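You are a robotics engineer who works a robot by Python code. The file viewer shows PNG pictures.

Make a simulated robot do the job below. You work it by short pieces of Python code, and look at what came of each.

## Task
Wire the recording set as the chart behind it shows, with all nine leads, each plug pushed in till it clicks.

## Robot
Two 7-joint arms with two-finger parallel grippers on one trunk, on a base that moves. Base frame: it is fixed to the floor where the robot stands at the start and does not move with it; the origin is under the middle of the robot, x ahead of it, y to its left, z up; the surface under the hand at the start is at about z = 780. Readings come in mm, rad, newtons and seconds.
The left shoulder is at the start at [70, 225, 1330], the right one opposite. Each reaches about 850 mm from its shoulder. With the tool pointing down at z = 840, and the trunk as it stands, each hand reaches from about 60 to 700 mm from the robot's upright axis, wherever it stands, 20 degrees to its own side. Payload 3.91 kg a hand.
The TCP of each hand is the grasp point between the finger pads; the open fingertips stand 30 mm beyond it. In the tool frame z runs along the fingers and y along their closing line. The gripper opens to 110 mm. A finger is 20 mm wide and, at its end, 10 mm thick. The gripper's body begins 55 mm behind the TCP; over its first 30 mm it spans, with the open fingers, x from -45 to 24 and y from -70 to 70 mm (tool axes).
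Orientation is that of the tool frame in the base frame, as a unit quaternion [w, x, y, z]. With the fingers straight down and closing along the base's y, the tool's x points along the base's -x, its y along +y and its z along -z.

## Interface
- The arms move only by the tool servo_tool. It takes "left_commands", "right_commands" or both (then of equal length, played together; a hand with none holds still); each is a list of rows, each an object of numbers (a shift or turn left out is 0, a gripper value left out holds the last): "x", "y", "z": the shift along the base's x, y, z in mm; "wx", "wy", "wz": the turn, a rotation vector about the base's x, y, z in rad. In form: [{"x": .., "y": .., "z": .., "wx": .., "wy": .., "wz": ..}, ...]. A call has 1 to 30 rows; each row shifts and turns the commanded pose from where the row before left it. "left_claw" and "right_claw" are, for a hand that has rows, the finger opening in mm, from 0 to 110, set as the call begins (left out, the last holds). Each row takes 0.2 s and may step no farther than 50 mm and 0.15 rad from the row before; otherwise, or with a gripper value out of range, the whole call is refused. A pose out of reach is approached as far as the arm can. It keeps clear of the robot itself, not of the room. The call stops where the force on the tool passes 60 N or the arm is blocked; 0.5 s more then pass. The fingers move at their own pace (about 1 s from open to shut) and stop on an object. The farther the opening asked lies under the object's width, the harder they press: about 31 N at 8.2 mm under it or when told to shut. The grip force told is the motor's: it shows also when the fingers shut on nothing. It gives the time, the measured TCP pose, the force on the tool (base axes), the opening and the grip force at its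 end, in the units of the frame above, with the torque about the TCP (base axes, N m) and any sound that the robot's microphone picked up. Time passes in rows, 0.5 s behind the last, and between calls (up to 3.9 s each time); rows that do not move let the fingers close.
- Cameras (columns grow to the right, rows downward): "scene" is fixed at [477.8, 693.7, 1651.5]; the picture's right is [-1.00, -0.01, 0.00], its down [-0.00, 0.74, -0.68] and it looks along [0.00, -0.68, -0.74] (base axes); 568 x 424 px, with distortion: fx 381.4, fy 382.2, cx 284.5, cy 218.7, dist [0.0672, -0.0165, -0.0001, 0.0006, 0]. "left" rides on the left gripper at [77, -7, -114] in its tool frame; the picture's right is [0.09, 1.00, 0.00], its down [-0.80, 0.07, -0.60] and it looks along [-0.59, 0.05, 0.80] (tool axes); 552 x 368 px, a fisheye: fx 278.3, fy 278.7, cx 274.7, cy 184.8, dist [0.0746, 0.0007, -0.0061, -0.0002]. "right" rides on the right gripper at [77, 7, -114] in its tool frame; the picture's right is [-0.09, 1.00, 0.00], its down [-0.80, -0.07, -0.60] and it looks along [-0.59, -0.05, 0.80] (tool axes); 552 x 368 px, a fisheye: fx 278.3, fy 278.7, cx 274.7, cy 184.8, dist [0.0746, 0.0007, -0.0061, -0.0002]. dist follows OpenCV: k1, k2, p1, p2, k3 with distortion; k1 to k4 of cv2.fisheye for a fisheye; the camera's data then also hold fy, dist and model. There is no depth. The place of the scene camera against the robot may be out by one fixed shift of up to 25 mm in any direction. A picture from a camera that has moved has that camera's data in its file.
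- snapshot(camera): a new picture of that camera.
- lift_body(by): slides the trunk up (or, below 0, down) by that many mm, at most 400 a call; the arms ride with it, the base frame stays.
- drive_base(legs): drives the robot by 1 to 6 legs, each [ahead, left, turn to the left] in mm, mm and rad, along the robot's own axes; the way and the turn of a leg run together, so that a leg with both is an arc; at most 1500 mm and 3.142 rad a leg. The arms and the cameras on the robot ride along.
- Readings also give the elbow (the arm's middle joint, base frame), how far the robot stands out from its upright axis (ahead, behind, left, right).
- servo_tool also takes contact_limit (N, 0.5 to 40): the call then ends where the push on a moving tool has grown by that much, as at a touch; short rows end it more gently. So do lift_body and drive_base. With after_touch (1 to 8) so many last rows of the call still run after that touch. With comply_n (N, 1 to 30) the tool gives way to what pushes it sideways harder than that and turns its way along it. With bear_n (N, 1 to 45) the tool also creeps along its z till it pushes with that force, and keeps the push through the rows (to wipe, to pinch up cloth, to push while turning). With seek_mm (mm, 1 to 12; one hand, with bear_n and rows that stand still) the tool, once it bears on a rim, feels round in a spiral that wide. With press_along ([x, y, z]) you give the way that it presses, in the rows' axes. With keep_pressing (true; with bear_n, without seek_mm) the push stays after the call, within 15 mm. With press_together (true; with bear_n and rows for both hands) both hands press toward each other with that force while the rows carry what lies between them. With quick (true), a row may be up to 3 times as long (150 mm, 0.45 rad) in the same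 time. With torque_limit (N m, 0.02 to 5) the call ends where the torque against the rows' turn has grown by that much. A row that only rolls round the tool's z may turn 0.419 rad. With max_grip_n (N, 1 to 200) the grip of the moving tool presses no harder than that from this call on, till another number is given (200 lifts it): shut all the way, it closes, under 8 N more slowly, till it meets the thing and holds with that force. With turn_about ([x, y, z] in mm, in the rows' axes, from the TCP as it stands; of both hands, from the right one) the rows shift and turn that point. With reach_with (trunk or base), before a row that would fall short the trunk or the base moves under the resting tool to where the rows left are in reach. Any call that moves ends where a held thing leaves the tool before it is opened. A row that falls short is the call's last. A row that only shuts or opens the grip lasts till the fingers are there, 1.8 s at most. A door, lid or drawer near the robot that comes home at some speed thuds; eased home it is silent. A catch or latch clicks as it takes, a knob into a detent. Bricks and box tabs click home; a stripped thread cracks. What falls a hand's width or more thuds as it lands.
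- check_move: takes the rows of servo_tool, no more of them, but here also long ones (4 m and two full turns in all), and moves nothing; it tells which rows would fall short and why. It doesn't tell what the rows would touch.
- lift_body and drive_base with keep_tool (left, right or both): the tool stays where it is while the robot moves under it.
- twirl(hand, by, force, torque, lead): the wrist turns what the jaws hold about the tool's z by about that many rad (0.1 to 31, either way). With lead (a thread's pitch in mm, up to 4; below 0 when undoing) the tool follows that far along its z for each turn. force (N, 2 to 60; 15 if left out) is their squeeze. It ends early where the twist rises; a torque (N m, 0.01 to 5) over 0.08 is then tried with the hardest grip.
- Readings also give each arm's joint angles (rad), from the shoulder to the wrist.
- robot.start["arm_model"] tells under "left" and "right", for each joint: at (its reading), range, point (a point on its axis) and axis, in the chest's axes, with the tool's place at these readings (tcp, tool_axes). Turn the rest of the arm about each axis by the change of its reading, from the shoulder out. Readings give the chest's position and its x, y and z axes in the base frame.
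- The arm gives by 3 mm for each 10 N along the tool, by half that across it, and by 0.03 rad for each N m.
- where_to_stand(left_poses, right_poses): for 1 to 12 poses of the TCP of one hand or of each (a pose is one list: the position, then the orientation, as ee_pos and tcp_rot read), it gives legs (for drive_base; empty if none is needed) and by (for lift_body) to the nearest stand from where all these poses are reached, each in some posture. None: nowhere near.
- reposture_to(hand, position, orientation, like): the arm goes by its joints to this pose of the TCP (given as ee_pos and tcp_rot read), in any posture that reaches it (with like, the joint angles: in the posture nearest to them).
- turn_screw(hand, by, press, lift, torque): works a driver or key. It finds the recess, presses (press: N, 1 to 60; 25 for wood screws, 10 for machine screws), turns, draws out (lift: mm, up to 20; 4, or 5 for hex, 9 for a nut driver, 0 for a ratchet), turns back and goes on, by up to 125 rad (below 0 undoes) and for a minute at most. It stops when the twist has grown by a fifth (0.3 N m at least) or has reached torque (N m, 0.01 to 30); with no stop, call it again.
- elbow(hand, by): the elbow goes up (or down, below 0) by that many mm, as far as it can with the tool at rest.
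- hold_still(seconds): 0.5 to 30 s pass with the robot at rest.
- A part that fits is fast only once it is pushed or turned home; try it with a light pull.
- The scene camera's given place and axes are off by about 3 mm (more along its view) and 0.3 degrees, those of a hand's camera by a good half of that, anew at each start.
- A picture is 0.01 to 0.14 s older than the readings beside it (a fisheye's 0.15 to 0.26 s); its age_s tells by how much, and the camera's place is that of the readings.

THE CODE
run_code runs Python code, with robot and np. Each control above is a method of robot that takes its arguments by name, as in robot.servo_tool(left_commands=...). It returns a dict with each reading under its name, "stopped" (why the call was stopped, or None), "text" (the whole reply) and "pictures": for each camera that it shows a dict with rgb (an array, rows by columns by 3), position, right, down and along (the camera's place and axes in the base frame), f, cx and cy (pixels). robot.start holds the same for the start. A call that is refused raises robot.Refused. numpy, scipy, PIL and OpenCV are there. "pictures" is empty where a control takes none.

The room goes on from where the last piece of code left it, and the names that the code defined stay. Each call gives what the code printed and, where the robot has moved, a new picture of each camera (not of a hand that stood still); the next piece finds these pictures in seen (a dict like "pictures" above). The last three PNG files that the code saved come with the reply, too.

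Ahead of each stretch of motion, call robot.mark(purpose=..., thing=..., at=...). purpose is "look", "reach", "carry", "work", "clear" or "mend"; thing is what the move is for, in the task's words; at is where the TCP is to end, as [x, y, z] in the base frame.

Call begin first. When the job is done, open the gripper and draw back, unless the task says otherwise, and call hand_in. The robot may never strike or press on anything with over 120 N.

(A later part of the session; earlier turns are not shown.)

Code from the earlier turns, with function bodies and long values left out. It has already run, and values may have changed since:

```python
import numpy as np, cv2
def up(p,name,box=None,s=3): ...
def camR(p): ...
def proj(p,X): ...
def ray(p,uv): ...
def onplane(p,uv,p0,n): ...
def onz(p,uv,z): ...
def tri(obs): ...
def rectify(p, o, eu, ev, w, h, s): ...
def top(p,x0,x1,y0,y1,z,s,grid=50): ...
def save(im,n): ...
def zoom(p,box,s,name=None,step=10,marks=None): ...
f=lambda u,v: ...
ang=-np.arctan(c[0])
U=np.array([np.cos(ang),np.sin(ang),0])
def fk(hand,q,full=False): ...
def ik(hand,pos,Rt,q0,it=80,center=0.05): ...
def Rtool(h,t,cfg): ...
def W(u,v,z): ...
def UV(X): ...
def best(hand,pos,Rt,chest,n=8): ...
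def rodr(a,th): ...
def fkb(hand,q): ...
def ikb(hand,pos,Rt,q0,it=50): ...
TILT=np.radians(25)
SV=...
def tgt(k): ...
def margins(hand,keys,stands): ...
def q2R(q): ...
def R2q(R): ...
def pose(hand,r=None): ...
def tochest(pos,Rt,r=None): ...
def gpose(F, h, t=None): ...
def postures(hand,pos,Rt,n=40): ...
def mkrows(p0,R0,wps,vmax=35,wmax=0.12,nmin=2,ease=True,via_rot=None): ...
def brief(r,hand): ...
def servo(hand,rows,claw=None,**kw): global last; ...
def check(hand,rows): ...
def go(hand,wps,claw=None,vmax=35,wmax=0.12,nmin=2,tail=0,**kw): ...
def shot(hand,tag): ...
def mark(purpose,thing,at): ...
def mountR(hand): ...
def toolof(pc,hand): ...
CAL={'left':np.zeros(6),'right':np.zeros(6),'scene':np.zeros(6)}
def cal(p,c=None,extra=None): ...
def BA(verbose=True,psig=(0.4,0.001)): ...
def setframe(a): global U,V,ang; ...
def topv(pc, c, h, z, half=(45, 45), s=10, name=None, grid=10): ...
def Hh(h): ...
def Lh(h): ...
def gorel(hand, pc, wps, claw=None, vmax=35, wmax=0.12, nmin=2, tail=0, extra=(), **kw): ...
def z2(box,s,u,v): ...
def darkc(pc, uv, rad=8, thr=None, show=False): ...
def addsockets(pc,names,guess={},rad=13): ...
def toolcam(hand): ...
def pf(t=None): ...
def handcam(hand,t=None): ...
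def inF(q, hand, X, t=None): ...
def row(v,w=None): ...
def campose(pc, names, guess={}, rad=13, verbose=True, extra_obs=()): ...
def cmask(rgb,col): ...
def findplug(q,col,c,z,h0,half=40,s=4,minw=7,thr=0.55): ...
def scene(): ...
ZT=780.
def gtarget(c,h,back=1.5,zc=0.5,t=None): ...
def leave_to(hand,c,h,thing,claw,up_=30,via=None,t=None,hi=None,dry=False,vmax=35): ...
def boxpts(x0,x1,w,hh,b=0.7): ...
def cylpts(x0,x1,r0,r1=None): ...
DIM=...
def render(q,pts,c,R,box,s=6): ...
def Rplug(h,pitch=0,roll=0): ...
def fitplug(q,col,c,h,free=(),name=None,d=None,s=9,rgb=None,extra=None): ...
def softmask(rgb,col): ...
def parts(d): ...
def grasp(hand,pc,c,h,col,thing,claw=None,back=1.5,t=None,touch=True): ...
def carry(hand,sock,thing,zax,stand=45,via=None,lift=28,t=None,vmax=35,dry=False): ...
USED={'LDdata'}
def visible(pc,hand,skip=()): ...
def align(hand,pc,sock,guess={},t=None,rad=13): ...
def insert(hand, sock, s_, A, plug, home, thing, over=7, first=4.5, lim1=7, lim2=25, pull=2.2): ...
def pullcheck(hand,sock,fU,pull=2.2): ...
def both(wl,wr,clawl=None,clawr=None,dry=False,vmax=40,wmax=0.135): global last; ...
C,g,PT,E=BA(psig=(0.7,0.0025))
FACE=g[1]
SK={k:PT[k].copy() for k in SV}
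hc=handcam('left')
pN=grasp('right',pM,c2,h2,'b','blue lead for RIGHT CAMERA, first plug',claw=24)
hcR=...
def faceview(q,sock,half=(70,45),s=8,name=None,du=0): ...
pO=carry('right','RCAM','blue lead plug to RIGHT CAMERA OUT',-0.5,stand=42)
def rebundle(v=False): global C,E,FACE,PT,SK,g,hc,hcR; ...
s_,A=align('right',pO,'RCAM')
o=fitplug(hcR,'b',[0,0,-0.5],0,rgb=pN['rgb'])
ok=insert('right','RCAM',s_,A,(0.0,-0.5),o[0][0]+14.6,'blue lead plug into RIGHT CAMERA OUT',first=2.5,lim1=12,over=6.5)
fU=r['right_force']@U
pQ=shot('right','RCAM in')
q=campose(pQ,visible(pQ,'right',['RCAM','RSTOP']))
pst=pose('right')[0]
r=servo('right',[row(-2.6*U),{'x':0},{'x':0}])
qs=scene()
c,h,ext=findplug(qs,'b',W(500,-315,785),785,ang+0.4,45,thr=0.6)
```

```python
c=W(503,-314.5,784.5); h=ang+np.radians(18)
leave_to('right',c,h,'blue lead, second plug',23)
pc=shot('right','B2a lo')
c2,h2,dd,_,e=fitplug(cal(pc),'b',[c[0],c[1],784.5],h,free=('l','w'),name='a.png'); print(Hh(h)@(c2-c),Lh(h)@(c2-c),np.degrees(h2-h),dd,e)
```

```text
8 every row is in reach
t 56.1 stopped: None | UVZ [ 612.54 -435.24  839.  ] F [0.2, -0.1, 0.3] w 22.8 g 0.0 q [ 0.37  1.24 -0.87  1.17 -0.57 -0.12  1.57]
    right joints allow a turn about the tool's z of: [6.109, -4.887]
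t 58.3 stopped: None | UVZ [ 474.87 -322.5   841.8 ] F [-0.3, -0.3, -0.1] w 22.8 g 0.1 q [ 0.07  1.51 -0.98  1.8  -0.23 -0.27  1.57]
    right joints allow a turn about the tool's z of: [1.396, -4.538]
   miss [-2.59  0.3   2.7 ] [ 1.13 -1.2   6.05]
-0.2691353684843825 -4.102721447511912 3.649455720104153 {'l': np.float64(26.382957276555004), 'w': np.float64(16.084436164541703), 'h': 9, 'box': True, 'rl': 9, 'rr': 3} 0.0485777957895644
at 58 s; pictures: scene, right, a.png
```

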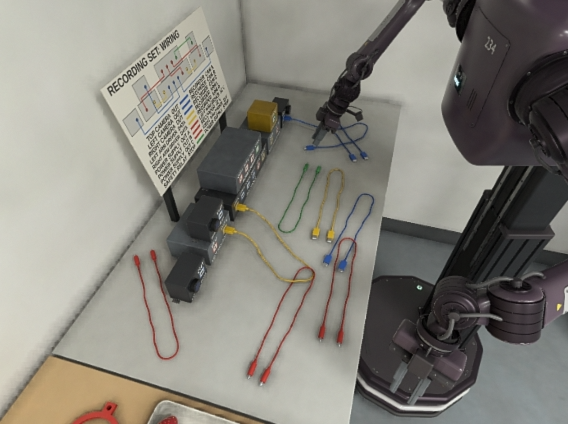

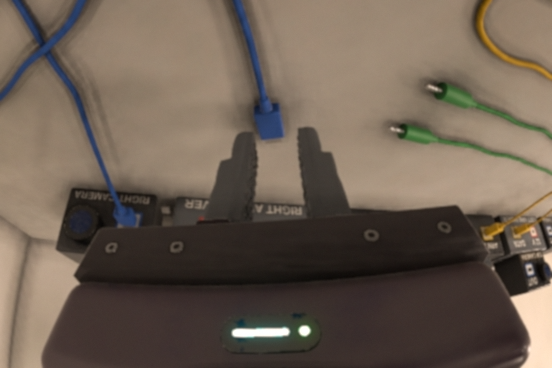

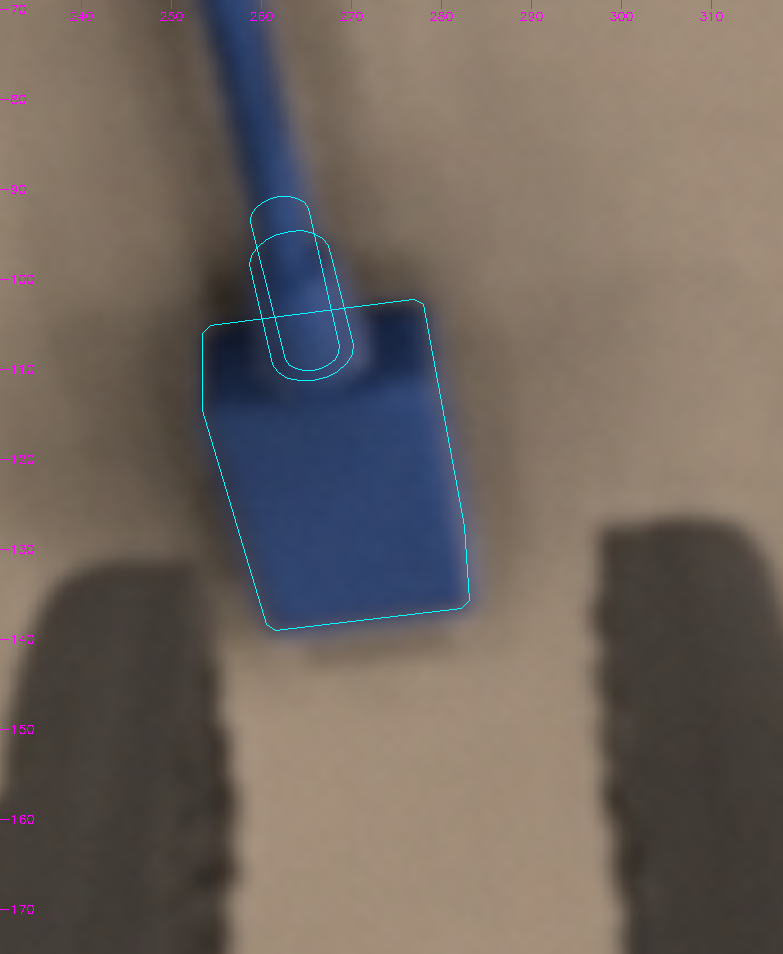

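```python
def inhand(hand,pc,col,z,cut=None,name=None,t=None):
    rgb=pc['rgb'] if cut is None else np.where((np.arange(368)>cut)[:,None,None],np.uint8(70),pc['rgb'])
    o=fitplug(handcam(hand,t),col,[0,0,z],0,rgb=rgb,name=name); print('in hand',pc['tag'],o[0],round(np.degrees(o[1]),1),round(o[4],3)); return o[0]
Rins=Rtool(ang,TILT,'under')
def viaF(u,v,z,hdeg=0): return gpose(W(u,v,z),ang+np.radians(hdeg))
pg_=grasp('right',pc,c2,h2,'b','blue lead, second plug',claw=26)
if pg_ is not None:
    ih=inhand('right',pg_,'b',-0.3)
    pp_=carry('right','CAMC','blue lead plug to RECORDER CAM C',-0.3,stand=41,via=[viaF(572,-270,828,20)])
    if pp_ is not None:
        zoom(pp_,(230,110,320,215),9,'b.png',10,marks=[proj(cal(pp_),SK['CAMC'])]); s_,A=align('right',pp_,'CAMC'); inhand('right',pp_,'b',-0.3,165)
```

```text
t 61.2 stopped: stopped in row 11 (right hand): the force on the tool changed by as much as was asked; the commanded pose now lies on the row's line, as far along as the tool got | UVZ [ 489.93 -324.22  810.3 ] F [0.4, -0.8, 0.5] w 25.8 g 0.0 q [ 0.09  1.4  -0.97  1.66 -0.27 -0.22  1.45]
    right joints allow a turn about the tool's z of: [1.571, -4.538]
    stopped in row 11 (right hand): the force on the tool changed by as much as was asked; the commanded pose now lies on the row's line, as far along as the tool got
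corner z 778.9
t 62.2 stopped: None | UVZ [ 490.72 -324.09  811.4 ] F [0.1, -0.7, -0.6] w 15.7 g 31.0 q [ 0.09  1.4  -0.97  1.66 -0.27 -0.21  1.45]
    right joints allow a turn about the tool's z of: [1.571, -4.538]
in hand blue lead, second plug grip [ 3.4   0.21 -0.3 ] -0.1 0.078
11 every row is in reach
t 65.5 stopped: None | UVZ [583.18 -84.36 837.6 ] F [0.3, -0.4, 0.4] w 15.7 g 31.3 q [ 0.49  0.7  -0.87  1.48 -0.73 -0.92  1.8 ]
    right joints allow a turn about the tool's z of: [3.316, -5.934]
   miss [-1.45  1.32 -3.  ] [-1.7   2.96  1.03]
n 6 adj [-0.21  0.65  0.09  0.96 -1.07 -0.1 ] res 0.4143537023238082
socket in F [41.92 -0.32  1.16] direct [41.92 -0.6   1.19] False U in F [100.     0.09   0.13] Z in F [ -0.13  -0.24 100.  ]
in hand CAMC pre [ 3.52  0.12 -0.3 ] -0.4 0.076
at 65 s; pictures: scene, right, b.png
```

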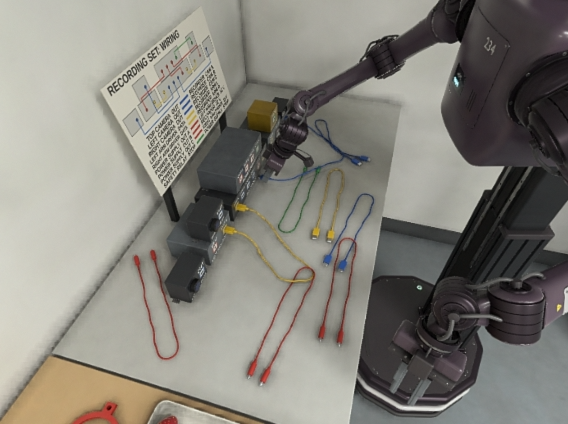

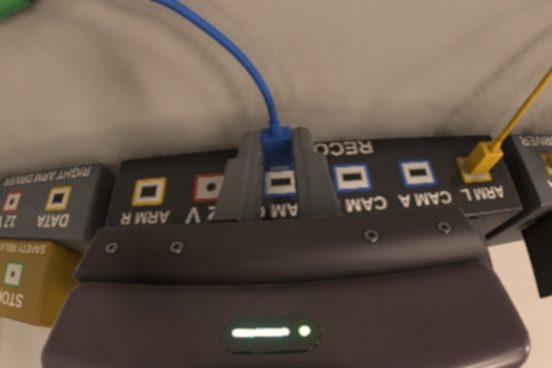

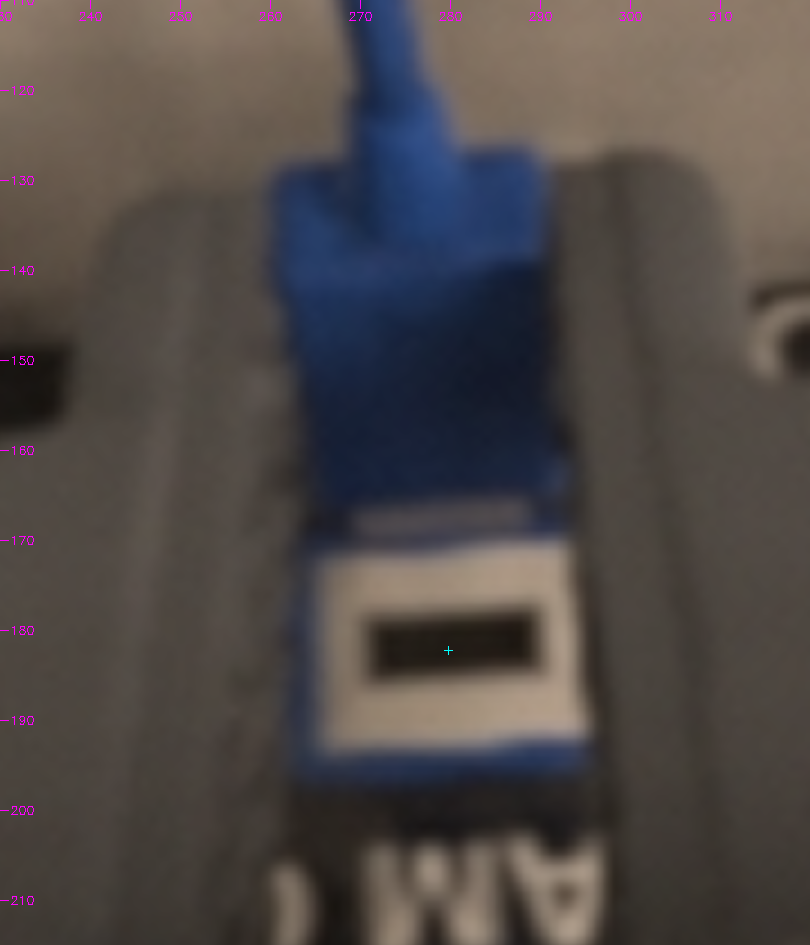

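```python
def insert(hand,sock,s_,A,plug,home,thing,over=9.5,first=2.5,lim1=12,lim2=24,pull=2.5):
    D=A.T@(s_-np.array([home,plug[0],plug[1]])); dU=D@U; lat=D-dU*U; print('to go',UV(D))
    pst=pose(hand)[0]; mark('work',thing,pst+D)
    rest=dU-first-10; n=int(np.ceil(rest/3.5))
    r=servo(hand,[row(5*U+lat),row(5*U)]+[row(rest/n*U)]*n,contact_limit=lim1)
    mv=UV(pose(hand)[0]-pst); print('moved',mv,'force',UV(r[hand+'_force']))
    if r['stopped'] and mv[0]<dU-5.5: print('BLOCKED'); return False
    if not r['stopped'] and r[hand+'_force']@U<-6 and mv[0]<dU-6.5: print('BLOCKED?'); return False
    cmd=mv[0] if r['stopped'] else dU-first
    rem=dU+over-cmd; heard=r.get('heard')
    for k in range(3):
        n=int(np.ceil(rem/2.4)); r=servo(hand,[row(rem/n*U)]*n,contact_limit=lim2); fU=r[hand+'_force']@U; mv=UV(pose(hand)[0]-pst)
        cmd=mv[0] if r['stopped'] else cmd+rem; heard=heard or r.get('heard')
        print('moved',mv,'force',UV(r[hand+'_force']),'heard',r.get('heard'))
        if heard or r['stopped'] or fU<-20: break
        rem=3
    if not heard: print('NO CLICK'); return False
    return pullcheck(hand,sock,cmd-mv[0]+pull)
def pullcheck(hand,sock,b):
    pst=pose(hand)[0]
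    r=servo(hand,[row(-b/3*U)]*3+[{'x':0},{'x':0}]); f_=UV(r[hand+'_force']); print('pull',round(b,1),'moved',UV(pose(hand)[0]-pst),'force',f_,r.get('heard'))
    USED.add(sock); return bool(f_[0]>1.8)
def seated(hand,sock,skip=(),name='a.png'):
    p_=shot(hand,sock+' in'); q=campose(p_,visible(p_,hand,[sock]+list(skip))); print('seated socket in F',inF(q,hand,SK[sock])); zoom(p_,(230,110,320,215),7,name,10); return p_
USED.add('RCAM')
ok=insert('right','CAMC',s_,A,(0.15,-0.3),3.4+13.4,'blue lead plug into RECORDER CAM C'); print(ok)
seated('right','CAMC');
qs=scene(); topv(qs,W(420,-200,0),ang,784,half=(350,200),s=2.1,grid=50,name='b.png');
```

```text
to go [25.12 -0.77  1.46]
t 67.0 stopped: None | UVZ [602.87 -85.17 840.3 ] F [-6.7, 1.8, -1.1] w 15.7 g 30.7 q [ 0.53  0.67 -0.85  1.4  -0.76 -0.89  1.77]
    right joints allow a turn about the tool's z of: [3.316, -5.76]
moved [19.68 -0.81  2.7 ] force [-6.94 -0.11 -1.1 ]
t 68.3 stopped: None | UVZ [610.11 -86.12 841.  ] F [-17.1, 5.6, 3.9] w 15.7 g 30.5 q [ 0.55  0.65 -0.85  1.35 -0.77 -0.88  1.75]
    right joints allow a turn about the tool's z of: [3.316, -5.76]
    heard: snap
moved [26.92 -1.75  3.4 ] force [-17.98   0.67   3.9 ] heard snap
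t 69.4 stopped: None | UVZ [609.72 -86.23 840.5 ] F [1.3, 3.0, -1.2] w 15.7 g 30.6 q [ 0.55  0.68 -0.87  1.39 -0.74 -0.87  1.77]
    right joints allow a turn about the tool's z of: [3.316, -5.76]
pull 10.2 moved [-0.38 -0.11 -0.5 ] force [ 0.42  3.24 -1.2 ] None
False
n 5 adj [-0.23 -0.56 -0.95  0.98 -2.09  0.22] res 0.12473832718089284
seated socket in F [16.87  0.47 -0.66]
at 69 s; pictures: scene, right, a.png, b.png
```

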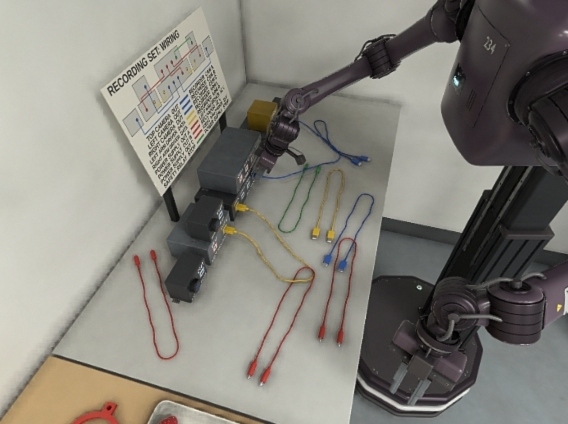

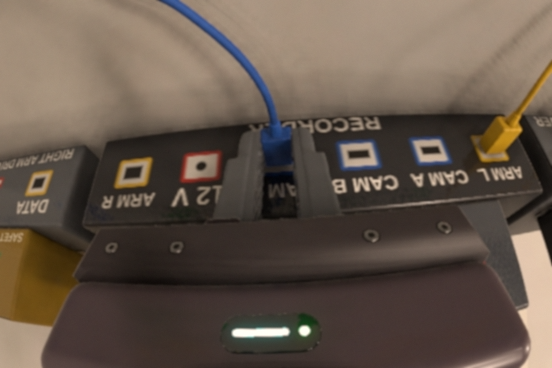

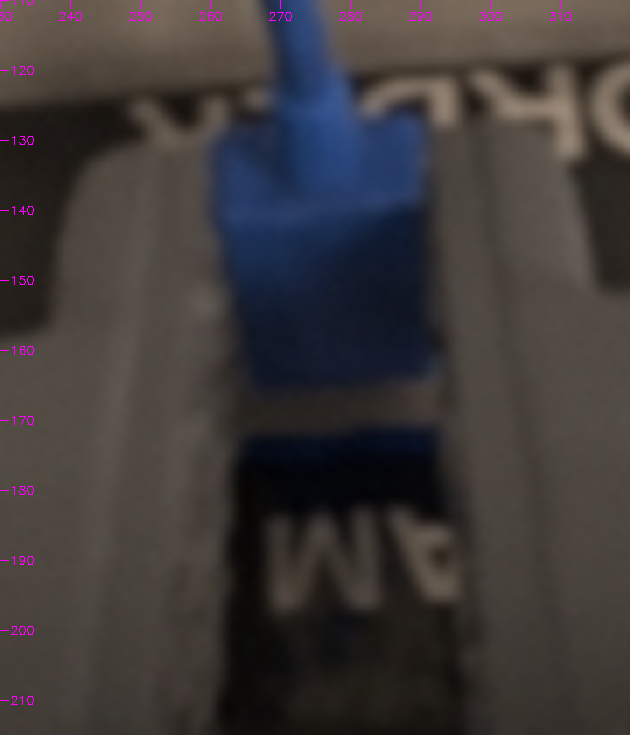

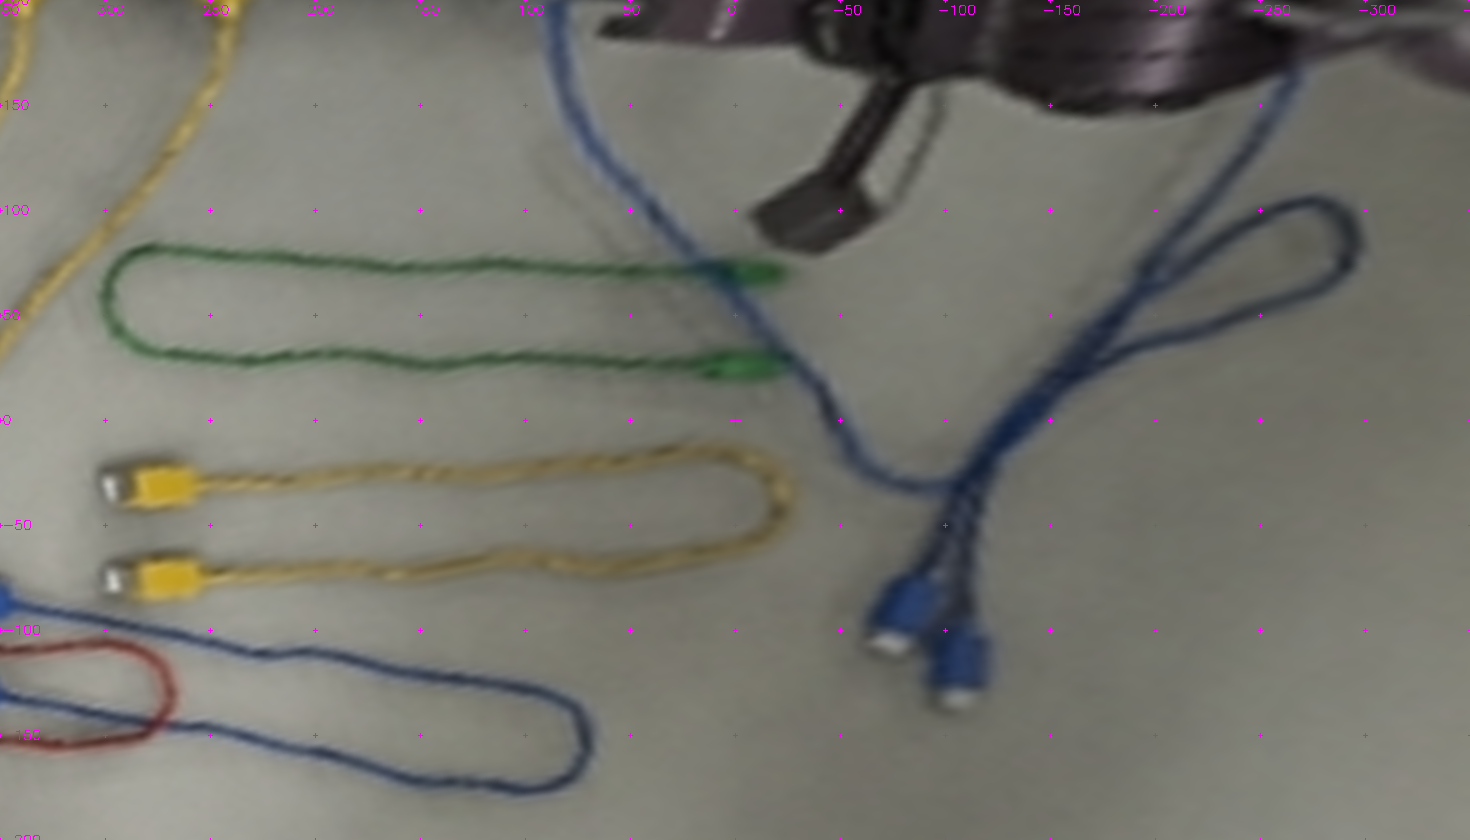

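```python
def pullcheck(hand,sock,b):
    pst=pose(hand)[0]
    for k in range(2):
        n=3 if b>5 else 1
        r=servo(hand,[row(-b/n*U)]*n+[{'x':0},{'x':0}]); f_=UV(r[hand+'_force']); mv=UV(pose(hand)[0]-pst); print('pull',round(b,1),'moved',mv,'force',f_,r.get('heard'))
        if f_[0]>2 or mv[0]<-2.5: break
        b=min(4,(4-f_[0])*0.6)
    USED.add(sock); return bool(f_[0]>2 and mv[0]>-2.5)
ok=pullcheck('right','CAMC',2.2); print(ok)
if ok:
    c=PT['y2a'].copy(); c[2]=786; h=ang+np.radians(93)
    leave_to('right',c,h,'second yellow lead, first plug',25)
    pc=shot('right','Y2a lo')
    c2,h2,dd,_,e=fitplug(cal(pc),'y',c,h,free=('l','w'),name='a.png'); print(Hh(h)@(c2-c),Lh(h)@(c2-c),np.degrees(h2-h),dd,e)
```

```text
t 70.1 stopped: None | UVZ [608.55 -84.69 841.5 ] F [6.2, 1.5, -3.3] w 15.7 g 31.3 q [ 0.54  0.68 -0.88  1.4  -0.73 -0.87  1.77]
    right joints allow a turn about the tool's z of: [3.316, -5.76]
pull 2.2 moved [-1.17  1.54  1.  ] force [ 5.55  3.15 -3.3 ] None
True
15 every row is in reach
t 71.8 stopped: None | UVZ [608.59 -84.47 841.8 ] F [-0.2, 0.6, 0.9] w 24.7 g 0.0 q [ 0.55  0.68 -0.87  1.39 -0.73 -0.87  1.77]
    right joints allow a turn about the tool's z of: [3.316, -5.76]
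t 75.3 stopped: None | UVZ [389.22  46.59 838.3 ] F [0.4, 0.0, -0.4] w 24.7 g 0.0 q [ 0.55  0.72 -1.18  1.73 -0.88 -0.46  0.73]
    right joints allow a turn about the tool's z of: [3.142, -4.363]
   miss [-1.21 -1.81 -0.8 ] [-0.07  1.44 -2.37]
-0.26813222700667155 0.6822994362439986 0.5536879664780544 {'l': np.float64(26.697639751327134), 'w': np.float64(16.46610109105889), 'h': 12, 'box': True, 'rl': 9, 'rr': 3} 0.05605835379184876
at 75 s; pictures: scene, right, a.png
```

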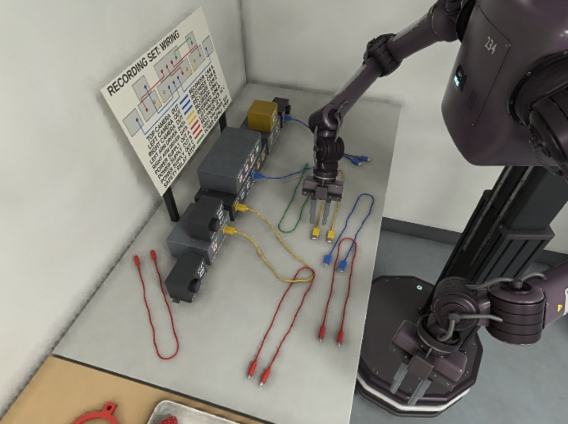

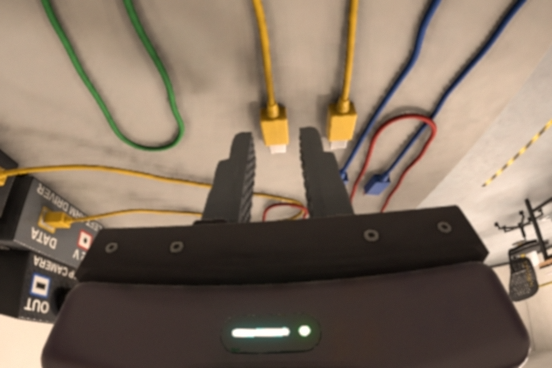

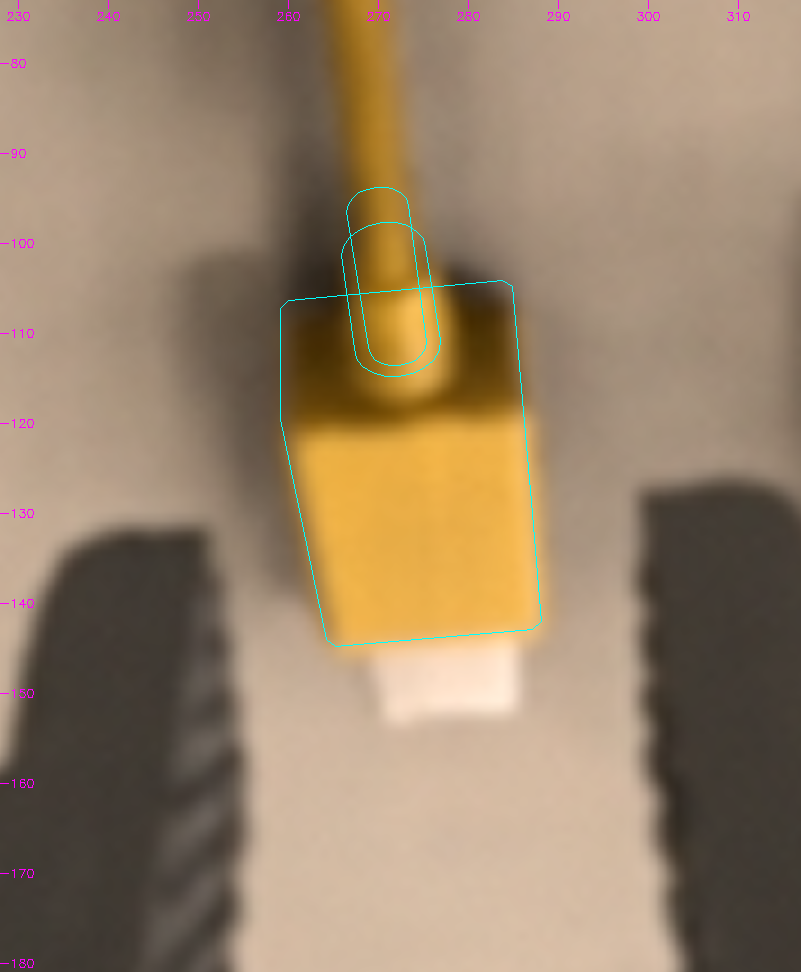

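```python
pg_=grasp('right',pc,c2+0.5*Lh(h2)+0.8*Hh(h2),h2,'y','second yellow lead, first plug')
if pg_ is not None:
    ih=inhand('right',pg_,'y',1.1)
    pp_=carry('right','RDdata','yellow lead plug to RIGHT ARM DRIVER DATA',1.1,stand=46,lift=35,via=[viaF(405,-120,865,45),viaF(470,-275,850,5)])
    if pp_ is not None:
        zoom(pp_,(230,110,320,215),9,'b.png',10,marks=[proj(cal(pp_),SK['RDdata'])]); s_,A=align('right',pp_,'RDdata'); inhand('right',pp_,'y',1.1,169)
```

```text
t 78.4 stopped: stopped in row 12 (right hand): the force on the tool changed by as much as was asked; the commanded pose now lies on the row's line, as far along as the tool got | UVZ [387.77  59.28 811.6 ] F [-0.4, 1.1, 1.4] w 24.6 g 0.1 q [ 0.56  0.66 -1.23  1.63 -0.81 -0.44  0.68]
    right joints allow a turn about the tool's z of: [3.491, -4.363]
    stopped in row 12 (right hand): the force on the tool changed by as much as was asked; the commanded pose now lies on the row's line, as far along as the tool got
corner z 780.2
t 79.3 stopped: None | UVZ [388.95  58.78 811.9 ] F [-0.1, -0.6, -0.1] w 15.8 g 31.2 q [ 0.56  0.66 -1.23  1.63 -0.81 -0.44  0.68]
    right joints allow a turn about the tool's z of: [3.491, -4.363]
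in hand second yellow lead, first plug grip [2.09 0.16 1.1 ] -0.1 0.106
18 every row is in reach
t 83.5 stopped: None | UVZ [ 576.68 -280.64  838.6 ] F [0.8, 1.1, -1.5] w 15.7 g 30.6 q [ 0.4   1.18 -0.95  1.55 -0.59 -0.48  1.8 ]
    right joints allow a turn about the tool's z of: [3.491, -5.061]
   miss [-2.91 -0.22 -0.63] [3.85 6.56 6.33]
n 4 adj [ 0.12 -0.29  0.87  1.52 -0.4  -0.35] res 0.198657314940192
socket in F [48.37  0.41  1.97] direct [48.37  0.06  1.96] False U in F [100.    -0.45   0.78] Z in F [ -0.78   0.1  100.  ]
in hand RDdata pre [3.79 0.19 1.1 ] -0.1 0.08
at 84 s; pictures: scene, right, b.png
```

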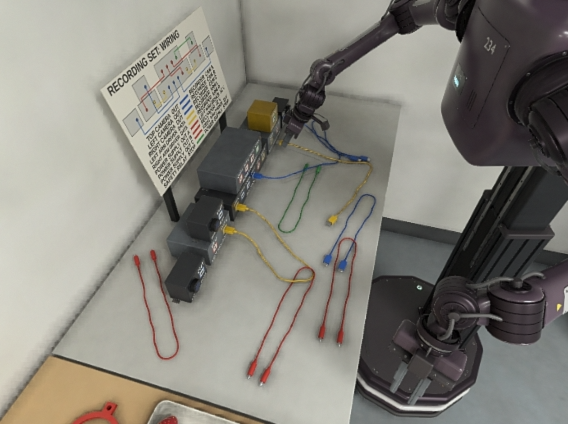

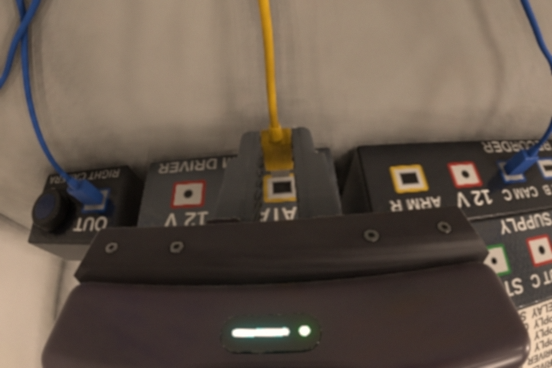

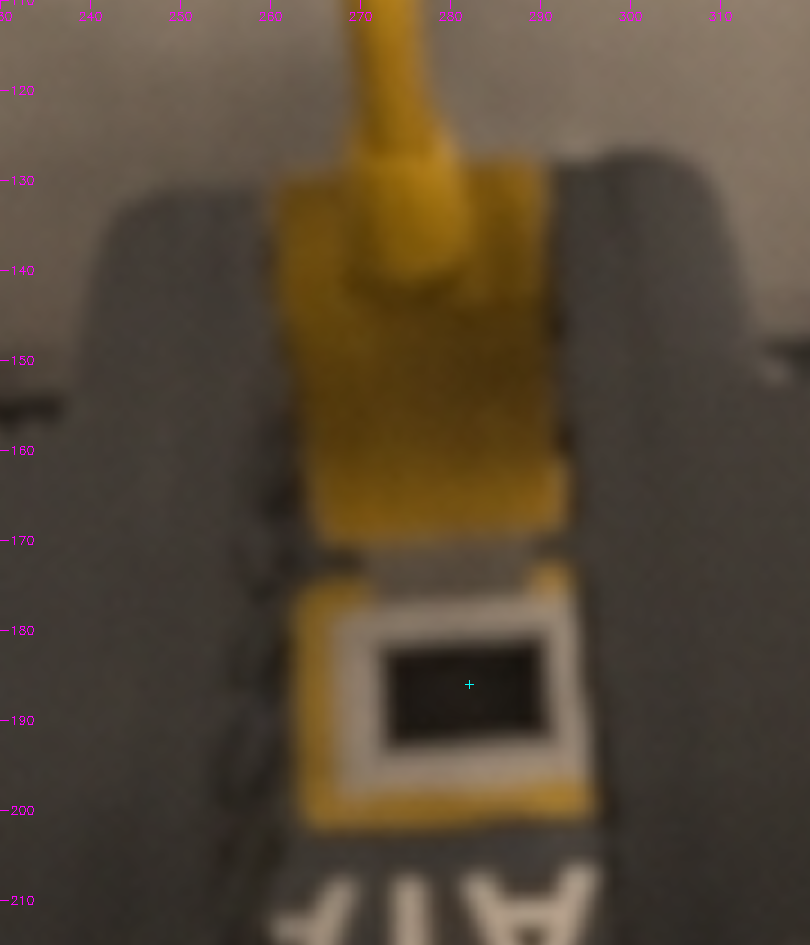

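```python
ok=insert('right','RDdata',s_,A,(0.15,1.1),17.8,'yellow lead plug into RIGHT ARM DRIVER DATA',pull=4,lim1=14); print(ok)
seated('right','RDdata');
qs=scene(); topv(qs,W(400,-150,0),ang,784,half=(300,200),s=2.4,grid=50,name='b.png');
c,h,ext=findplug(qs,'y',onz(qs,(333.5,219),787),787,ang+1.2); print(UV(c),np.degrees(h-ang),np.array(ext))
```

```text
to go [30.58  0.05  0.62]
t 85.5 stopped: None | UVZ [ 603.22 -280.32  839.2 ] F [-7.1, 2.0, 4.2] w 15.7 g 31.0 q [ 0.46  1.11 -0.93  1.44 -0.65 -0.46  1.75]
    right joints allow a turn about the tool's z of: [3.665, -5.236]
moved [26.54  0.32  0.6 ] force [-7.38 -0.03  4.2 ]
t 86.7 stopped: None | UVZ [ 608.36 -280.83  840.  ] F [-17.3, 5.3, 4.6] w 15.7 g 31.0 q [ 0.48  1.09 -0.93  1.4  -0.67 -0.46  1.74]
    right joints allow a turn about the tool's z of: [3.84, -5.236]
    heard: snap
moved [31.68 -0.18  1.4 ] force [-18.09   0.33   4.6 ] heard snap
t 87.8 stopped: None | UVZ [ 607.14 -280.55  839.9 ] F [1.5, 0.6, -0.5] w 15.7 g 31.1 q [ 0.46  1.11 -0.93  1.43 -0.63 -0.46  1.75]
    right joints allow a turn about the tool's z of: [3.665, -5.236]
pull 12.4 moved [-1.22  0.27 -0.1 ] force [ 1.28  0.99 -0.5 ] None
t 88.5 stopped: None | UVZ [ 607.07 -280.68  839.8 ] F [6.0, 1.8, -2.5] w 15.7 g 30.9 q [ 0.45  1.12 -0.93  1.44 -0.63 -0.46  1.75]
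    right joints allow a turn about the tool's z of: [3.665, -5.236]
pull 1.6 moved [-1.29  0.15 -0.2 ] force [ 5.27  3.38 -2.5 ] None
True
n 4 adj [-0.2  -1.42  0.12  2.43 -2.43 -0.44] res 0.22471051300951217
seated socket in F [17.9   0.65  1.13]
[353.56  24.9  787.  ] 78.57712299196052 [-20.67  18.87 -11.88  11.28]
at 89 s; pictures: scene, right, a.png, b.png
```

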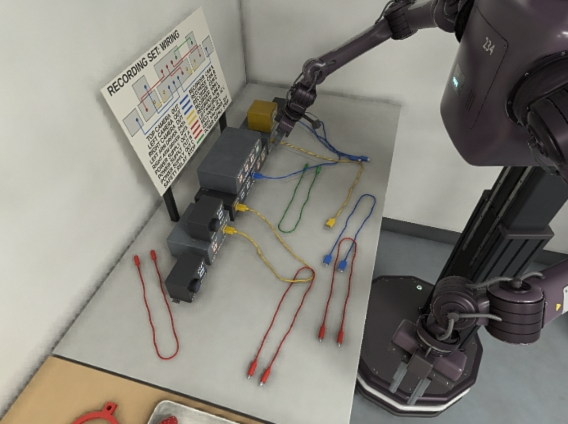

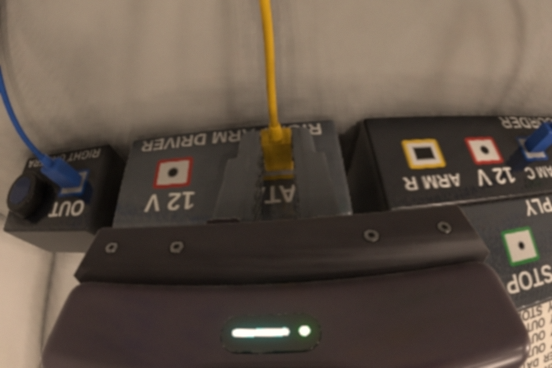

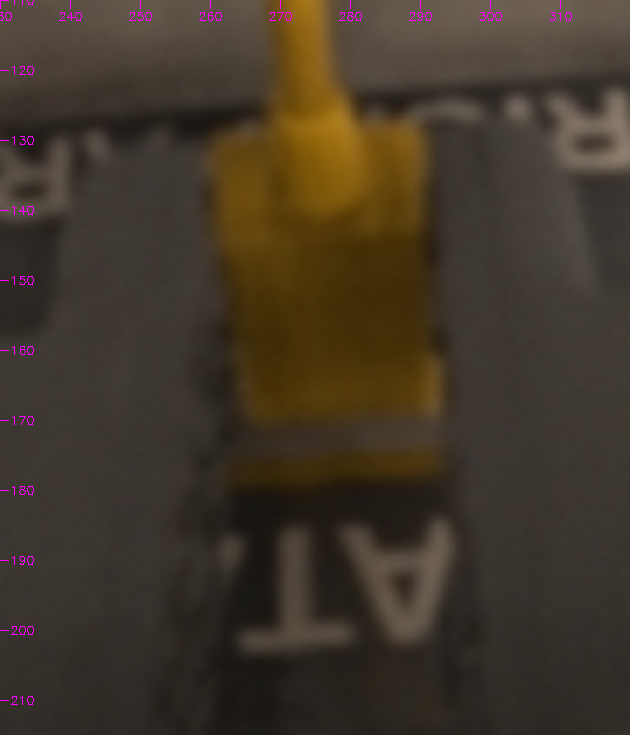

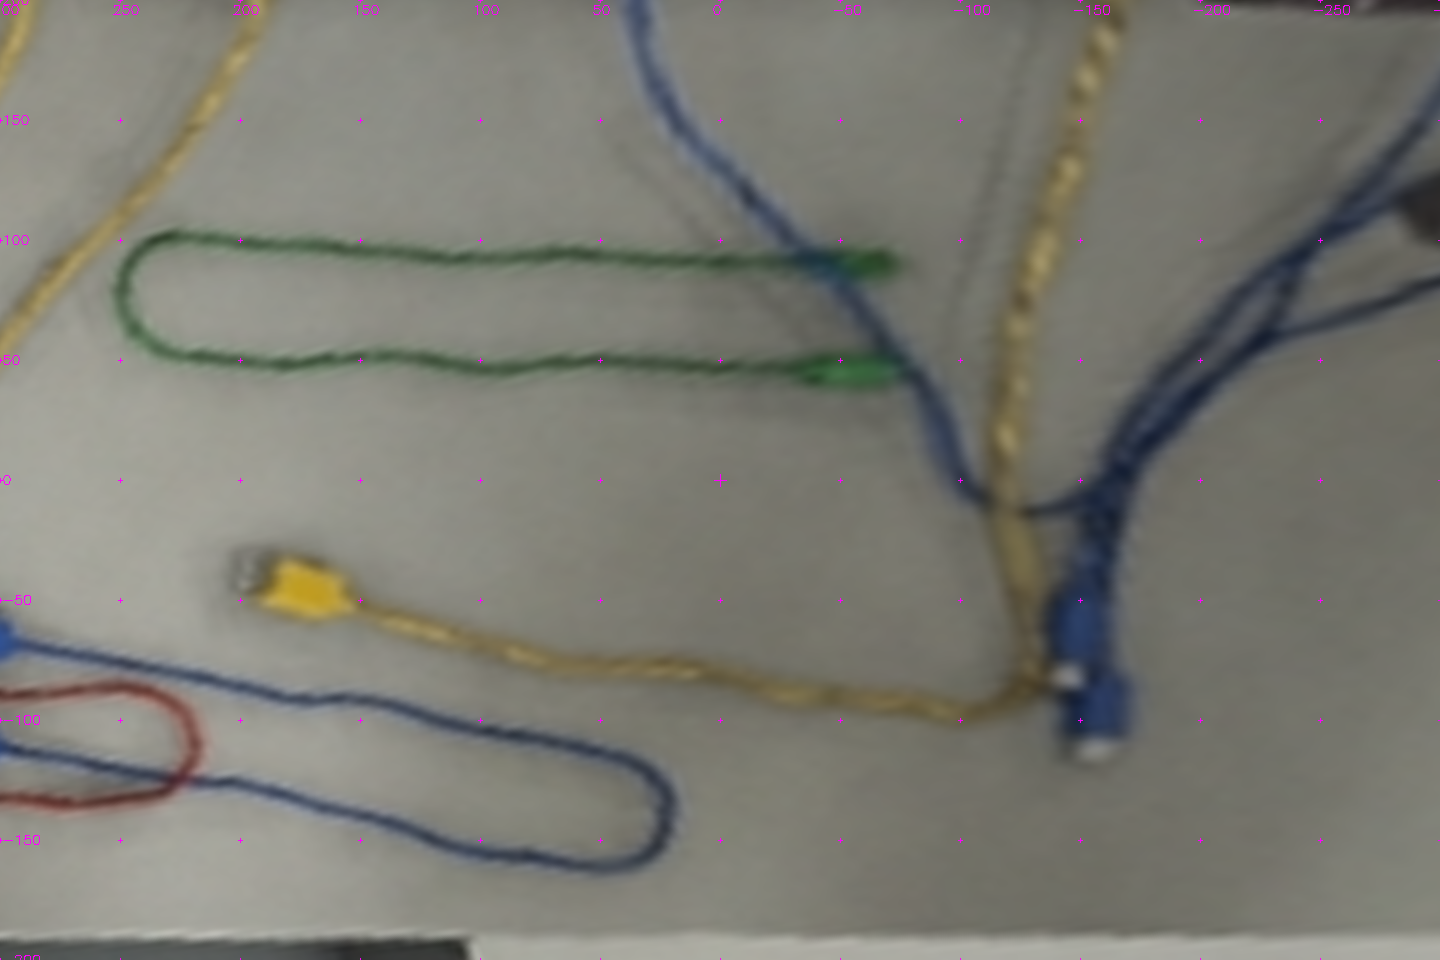

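```python
def pregrasp(hand,c,h,col,thing,claw,**kw):
    r=leave_to(hand,c,h,thing,claw,**kw)
    if r is None: return None
    pc=shot(hand,thing+' lo'); cc=np.array([c[0],c[1],ZT+DIM[col]['h']/2])
    c2,h2,dd,_,e=fitplug(cal(pc),col,cc,h,free=('l','w'),name='a.png'); print('fit',round(Hh(h)@(c2-cc),1),round(Lh(h)@(c2-cc),1),round(np.degrees(h2-h),1),round(dd['l'],1),round(dd['w'],1),round(e,3))
    return pc,c2,h2
pc,c2,h2=pregrasp('right',W(354,25,786),ang+np.radians(76),'y','second yellow lead, second plug',25)
```

```text
14 every row is in reach
t 91.0 stopped: None | UVZ [ 607.79 -279.22  840.8 ] F [-0.5, -0.8, 0.3] w 24.8 g 0.1 q [ 0.46  1.11 -0.93  1.43 -0.65 -0.47  1.75]
    right joints allow a turn about the tool's z of: [3.665, -5.236]
t 94.8 stopped: None | UVZ [344.82  -1.4  838.5 ] F [-0.3, -0.9, 0.2] w 24.8 g 0.1 q [ 0.36  0.92 -1.18  1.98 -0.62 -0.61  0.89]
    right joints allow a turn about the tool's z of: [3.316, -4.538]
   miss [-2.69 -0.34 -0.6 ] [-1.83  2.44 -0.77]
fit -1.4 -1.5 -3.6 25.8 16.3 0.047
at 95 s; pictures: scene, right, a.png
```

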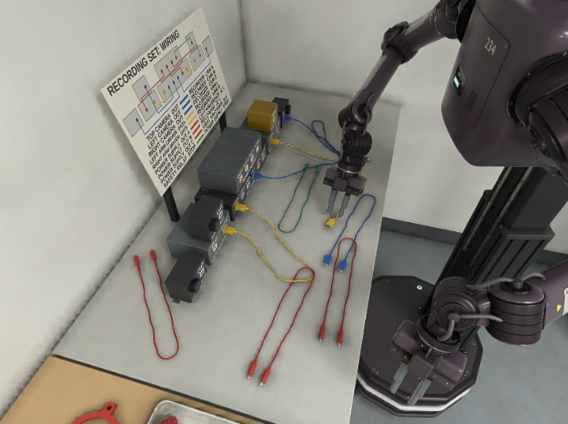

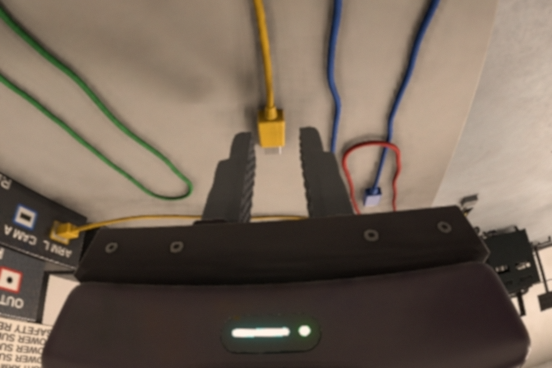

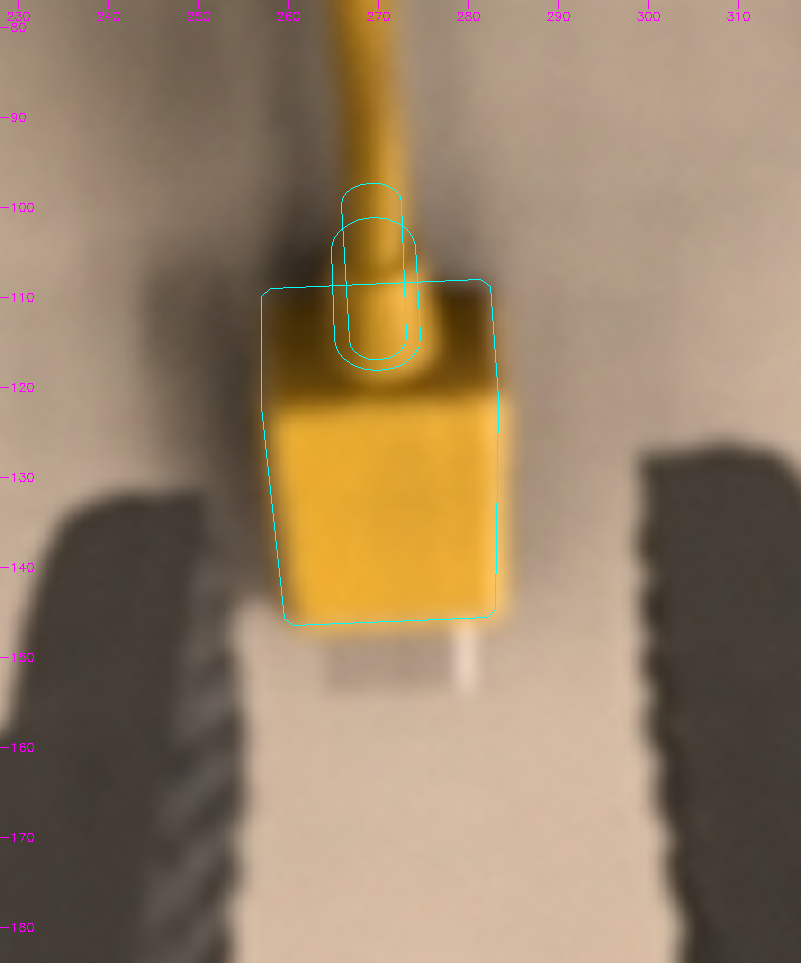

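```python
def grab_carry(hand,pc,c2,h2,col,zax,thing,sock,stand,cut,claw=None,back=1.5,**kw):
    global pg_,pp_,s_,A,ih
    pp_=None; pg_=grasp(hand,pc,c2,h2,col,thing,claw=claw,back=back)
    if pg_ is None: return
    ih=inhand(hand,pg_,col,zax)
    if abs(pg_['w']-DIM[col]['w'])>1.5: print('ODD WIDTH'); zoom(pg_,(230,110,320,215),9,'b.png',10); return
    pp_=carry(hand,sock,thing+' to '+sock,zax,stand=stand,**kw)
    if pp_ is not None:
        save(np.hstack([zoom(pg_,(240,110,310,215),9),zoom(pp_,(240,110,310,215),9,marks=[proj(cal(pp_),SK[sock])])]),'b.png'); s_,A=align(hand,pp_,sock); ih=inhand(hand,pp_,col,zax,cut)
grab_carry('right',pc,c2+0.6*Lh(h2),h2,'y',1.1,'second yellow lead, second plug','ARMR',45,169,lift=35,via=[viaF(490,-20,860,45),viaF(565,-130,852,15)])
```

```text
t 97.4 stopped: stopped in row 10 (right hand): the force on the tool changed by as much as was asked; the commanded pose now lies on the row's line, as far along as the tool got | UVZ [350.76  10.92 811.8 ] F [-0.2, -0.5, -0.9] w 24.8 g 0.1 q [ 0.35  0.84 -1.2   1.87 -0.55 -0.63  0.87]
    right joints allow a turn about the tool's z of: [3.491, -4.538]
    stopped in row 10 (right hand): the force on the tool changed by as much as was asked; the commanded pose now lies on the row's line, as far along as the tool got
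corner z 780.4
t 98.4 stopped: None | UVZ [350.95  10.97 812.  ] F [-0.1, 0.3, 0.1] w 16.0 g 30.9 q [ 0.35  0.84 -1.2   1.87 -0.55 -0.63  0.87]
    right joints allow a turn about the tool's z of: [3.491, -4.538]
in hand second yellow lead, second plug grip [1.05 0.14 1.1 ] 0.1 0.061
13 every row is in reach
t 101.7 stopped: None | UVZ [ 581.25 -185.82  838.1 ] F [-0.8, -0.5, -0.2] w 16.0 g 31.0 q [ 0.38  0.94 -0.81  1.55 -0.69 -0.73  1.77]
    right joints allow a turn about the tool's z of: [3.316, -5.585]
   miss [ 0.56 -0.   -1.16] [-5.03 -0.52  4.59]
n 6 adj [-0.45 -0.21  1.17  0.68 -1.92 -0.15] res 0.1768852780077168
socket in F [42.27  0.47  2.56] direct [42.27  0.49  2.53] False U in F [100.    -0.15  -0.23] Z in F [  0.23  -0.56 100.  ]
in hand ARMR pre [1.65 0.27 1.1 ] 0.4 0.069
at 102 s; pictures: scene, right, b.png
```

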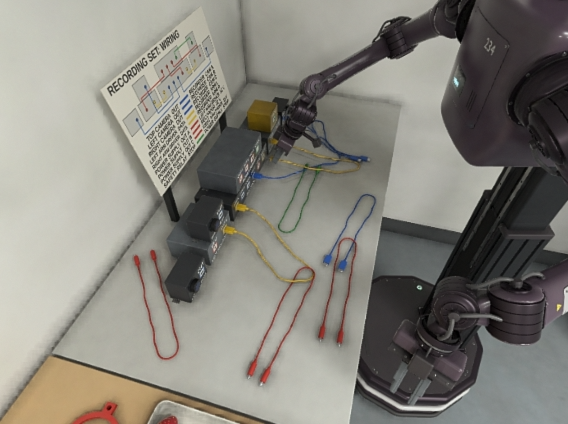

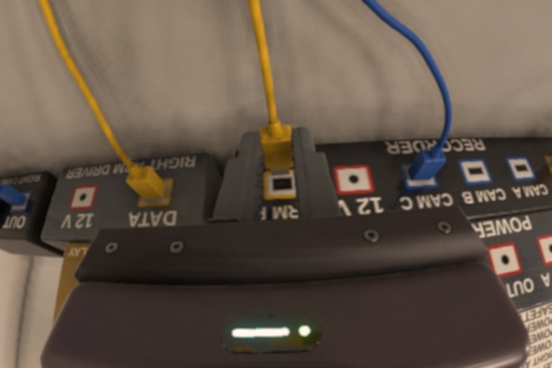

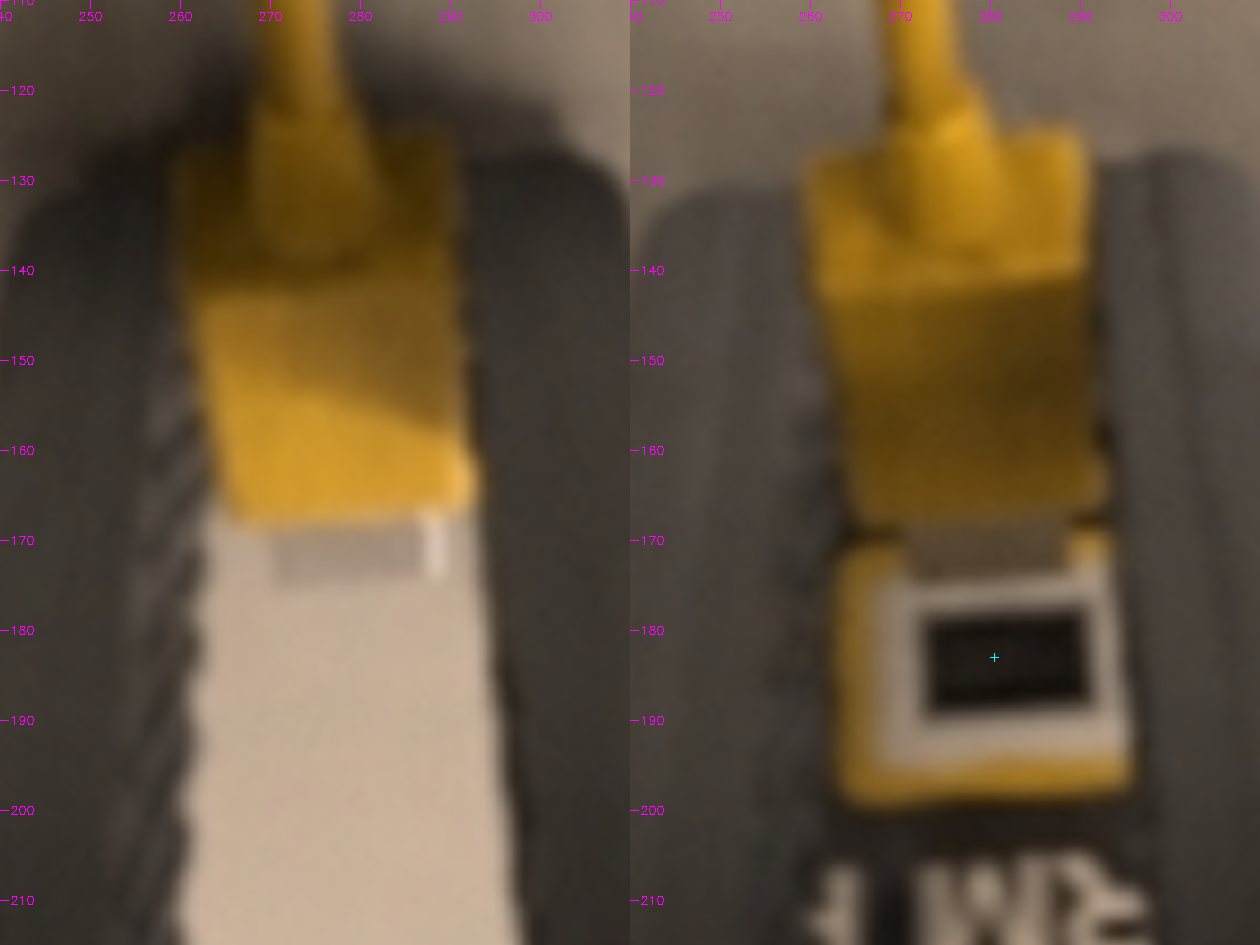

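```python
ok=insert('right','ARMR',s_,A,(0.3,1.1),ih[0]+14.1,'yellow lead plug into RECORDER ARM R',pull=5,lim1=14); print(ok)
seated('right','ARMR');
qs=scene(); topv(qs,W(420,-300,0),ang,784,half=(250,200),s=2.9,grid=50,name='b.png');
```

```text
to go [26.52  0.24  1.49]
t 103.4 stopped: None | UVZ [ 603.4  -185.82  841.5 ] F [-4.3, 0.3, 2.2] w 16.0 g 31.0 q [ 0.43  0.9  -0.81  1.47 -0.72 -0.71  1.73]
    right joints allow a turn about the tool's z of: [3.491, -5.585]
moved [22.16  0.    3.4 ] force [-4.22 -0.9   2.2 ]
t 104.9 stopped: None | UVZ [ 609.93 -184.26  839.6 ] F [-11.8, 3.8, 2.2] w 16.0 g 30.4 q [ 0.45  0.88 -0.8   1.43 -0.73 -0.7   1.72]
    right joints allow a turn about the tool's z of: [3.491, -5.585]
    heard: snap
moved [28.68  1.56  1.5 ] force [-12.39   0.4    2.2 ] heard snap
t 106.1 stopped: None | UVZ [ 609.06 -185.96  839.7 ] F [9.6, -0.2, -3.8] w 16.0 g 31.1 q [ 0.42  0.91 -0.8   1.47 -0.69 -0.71  1.72]
    right joints allow a turn about the tool's z of: [3.491, -5.585]
pull 12.3 moved [-0.86 -1.7   0.1 ] force [ 9.28  2.45 -3.8 ] None
True
n 5 adj [-0.57  0.06  0.51  0.08 -0.84 -0.22] res 0.1580306578962336
seated socket in F [16.26  0.15  0.58]
at 106 s; pictures: scene, right, a.png, b.png
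```

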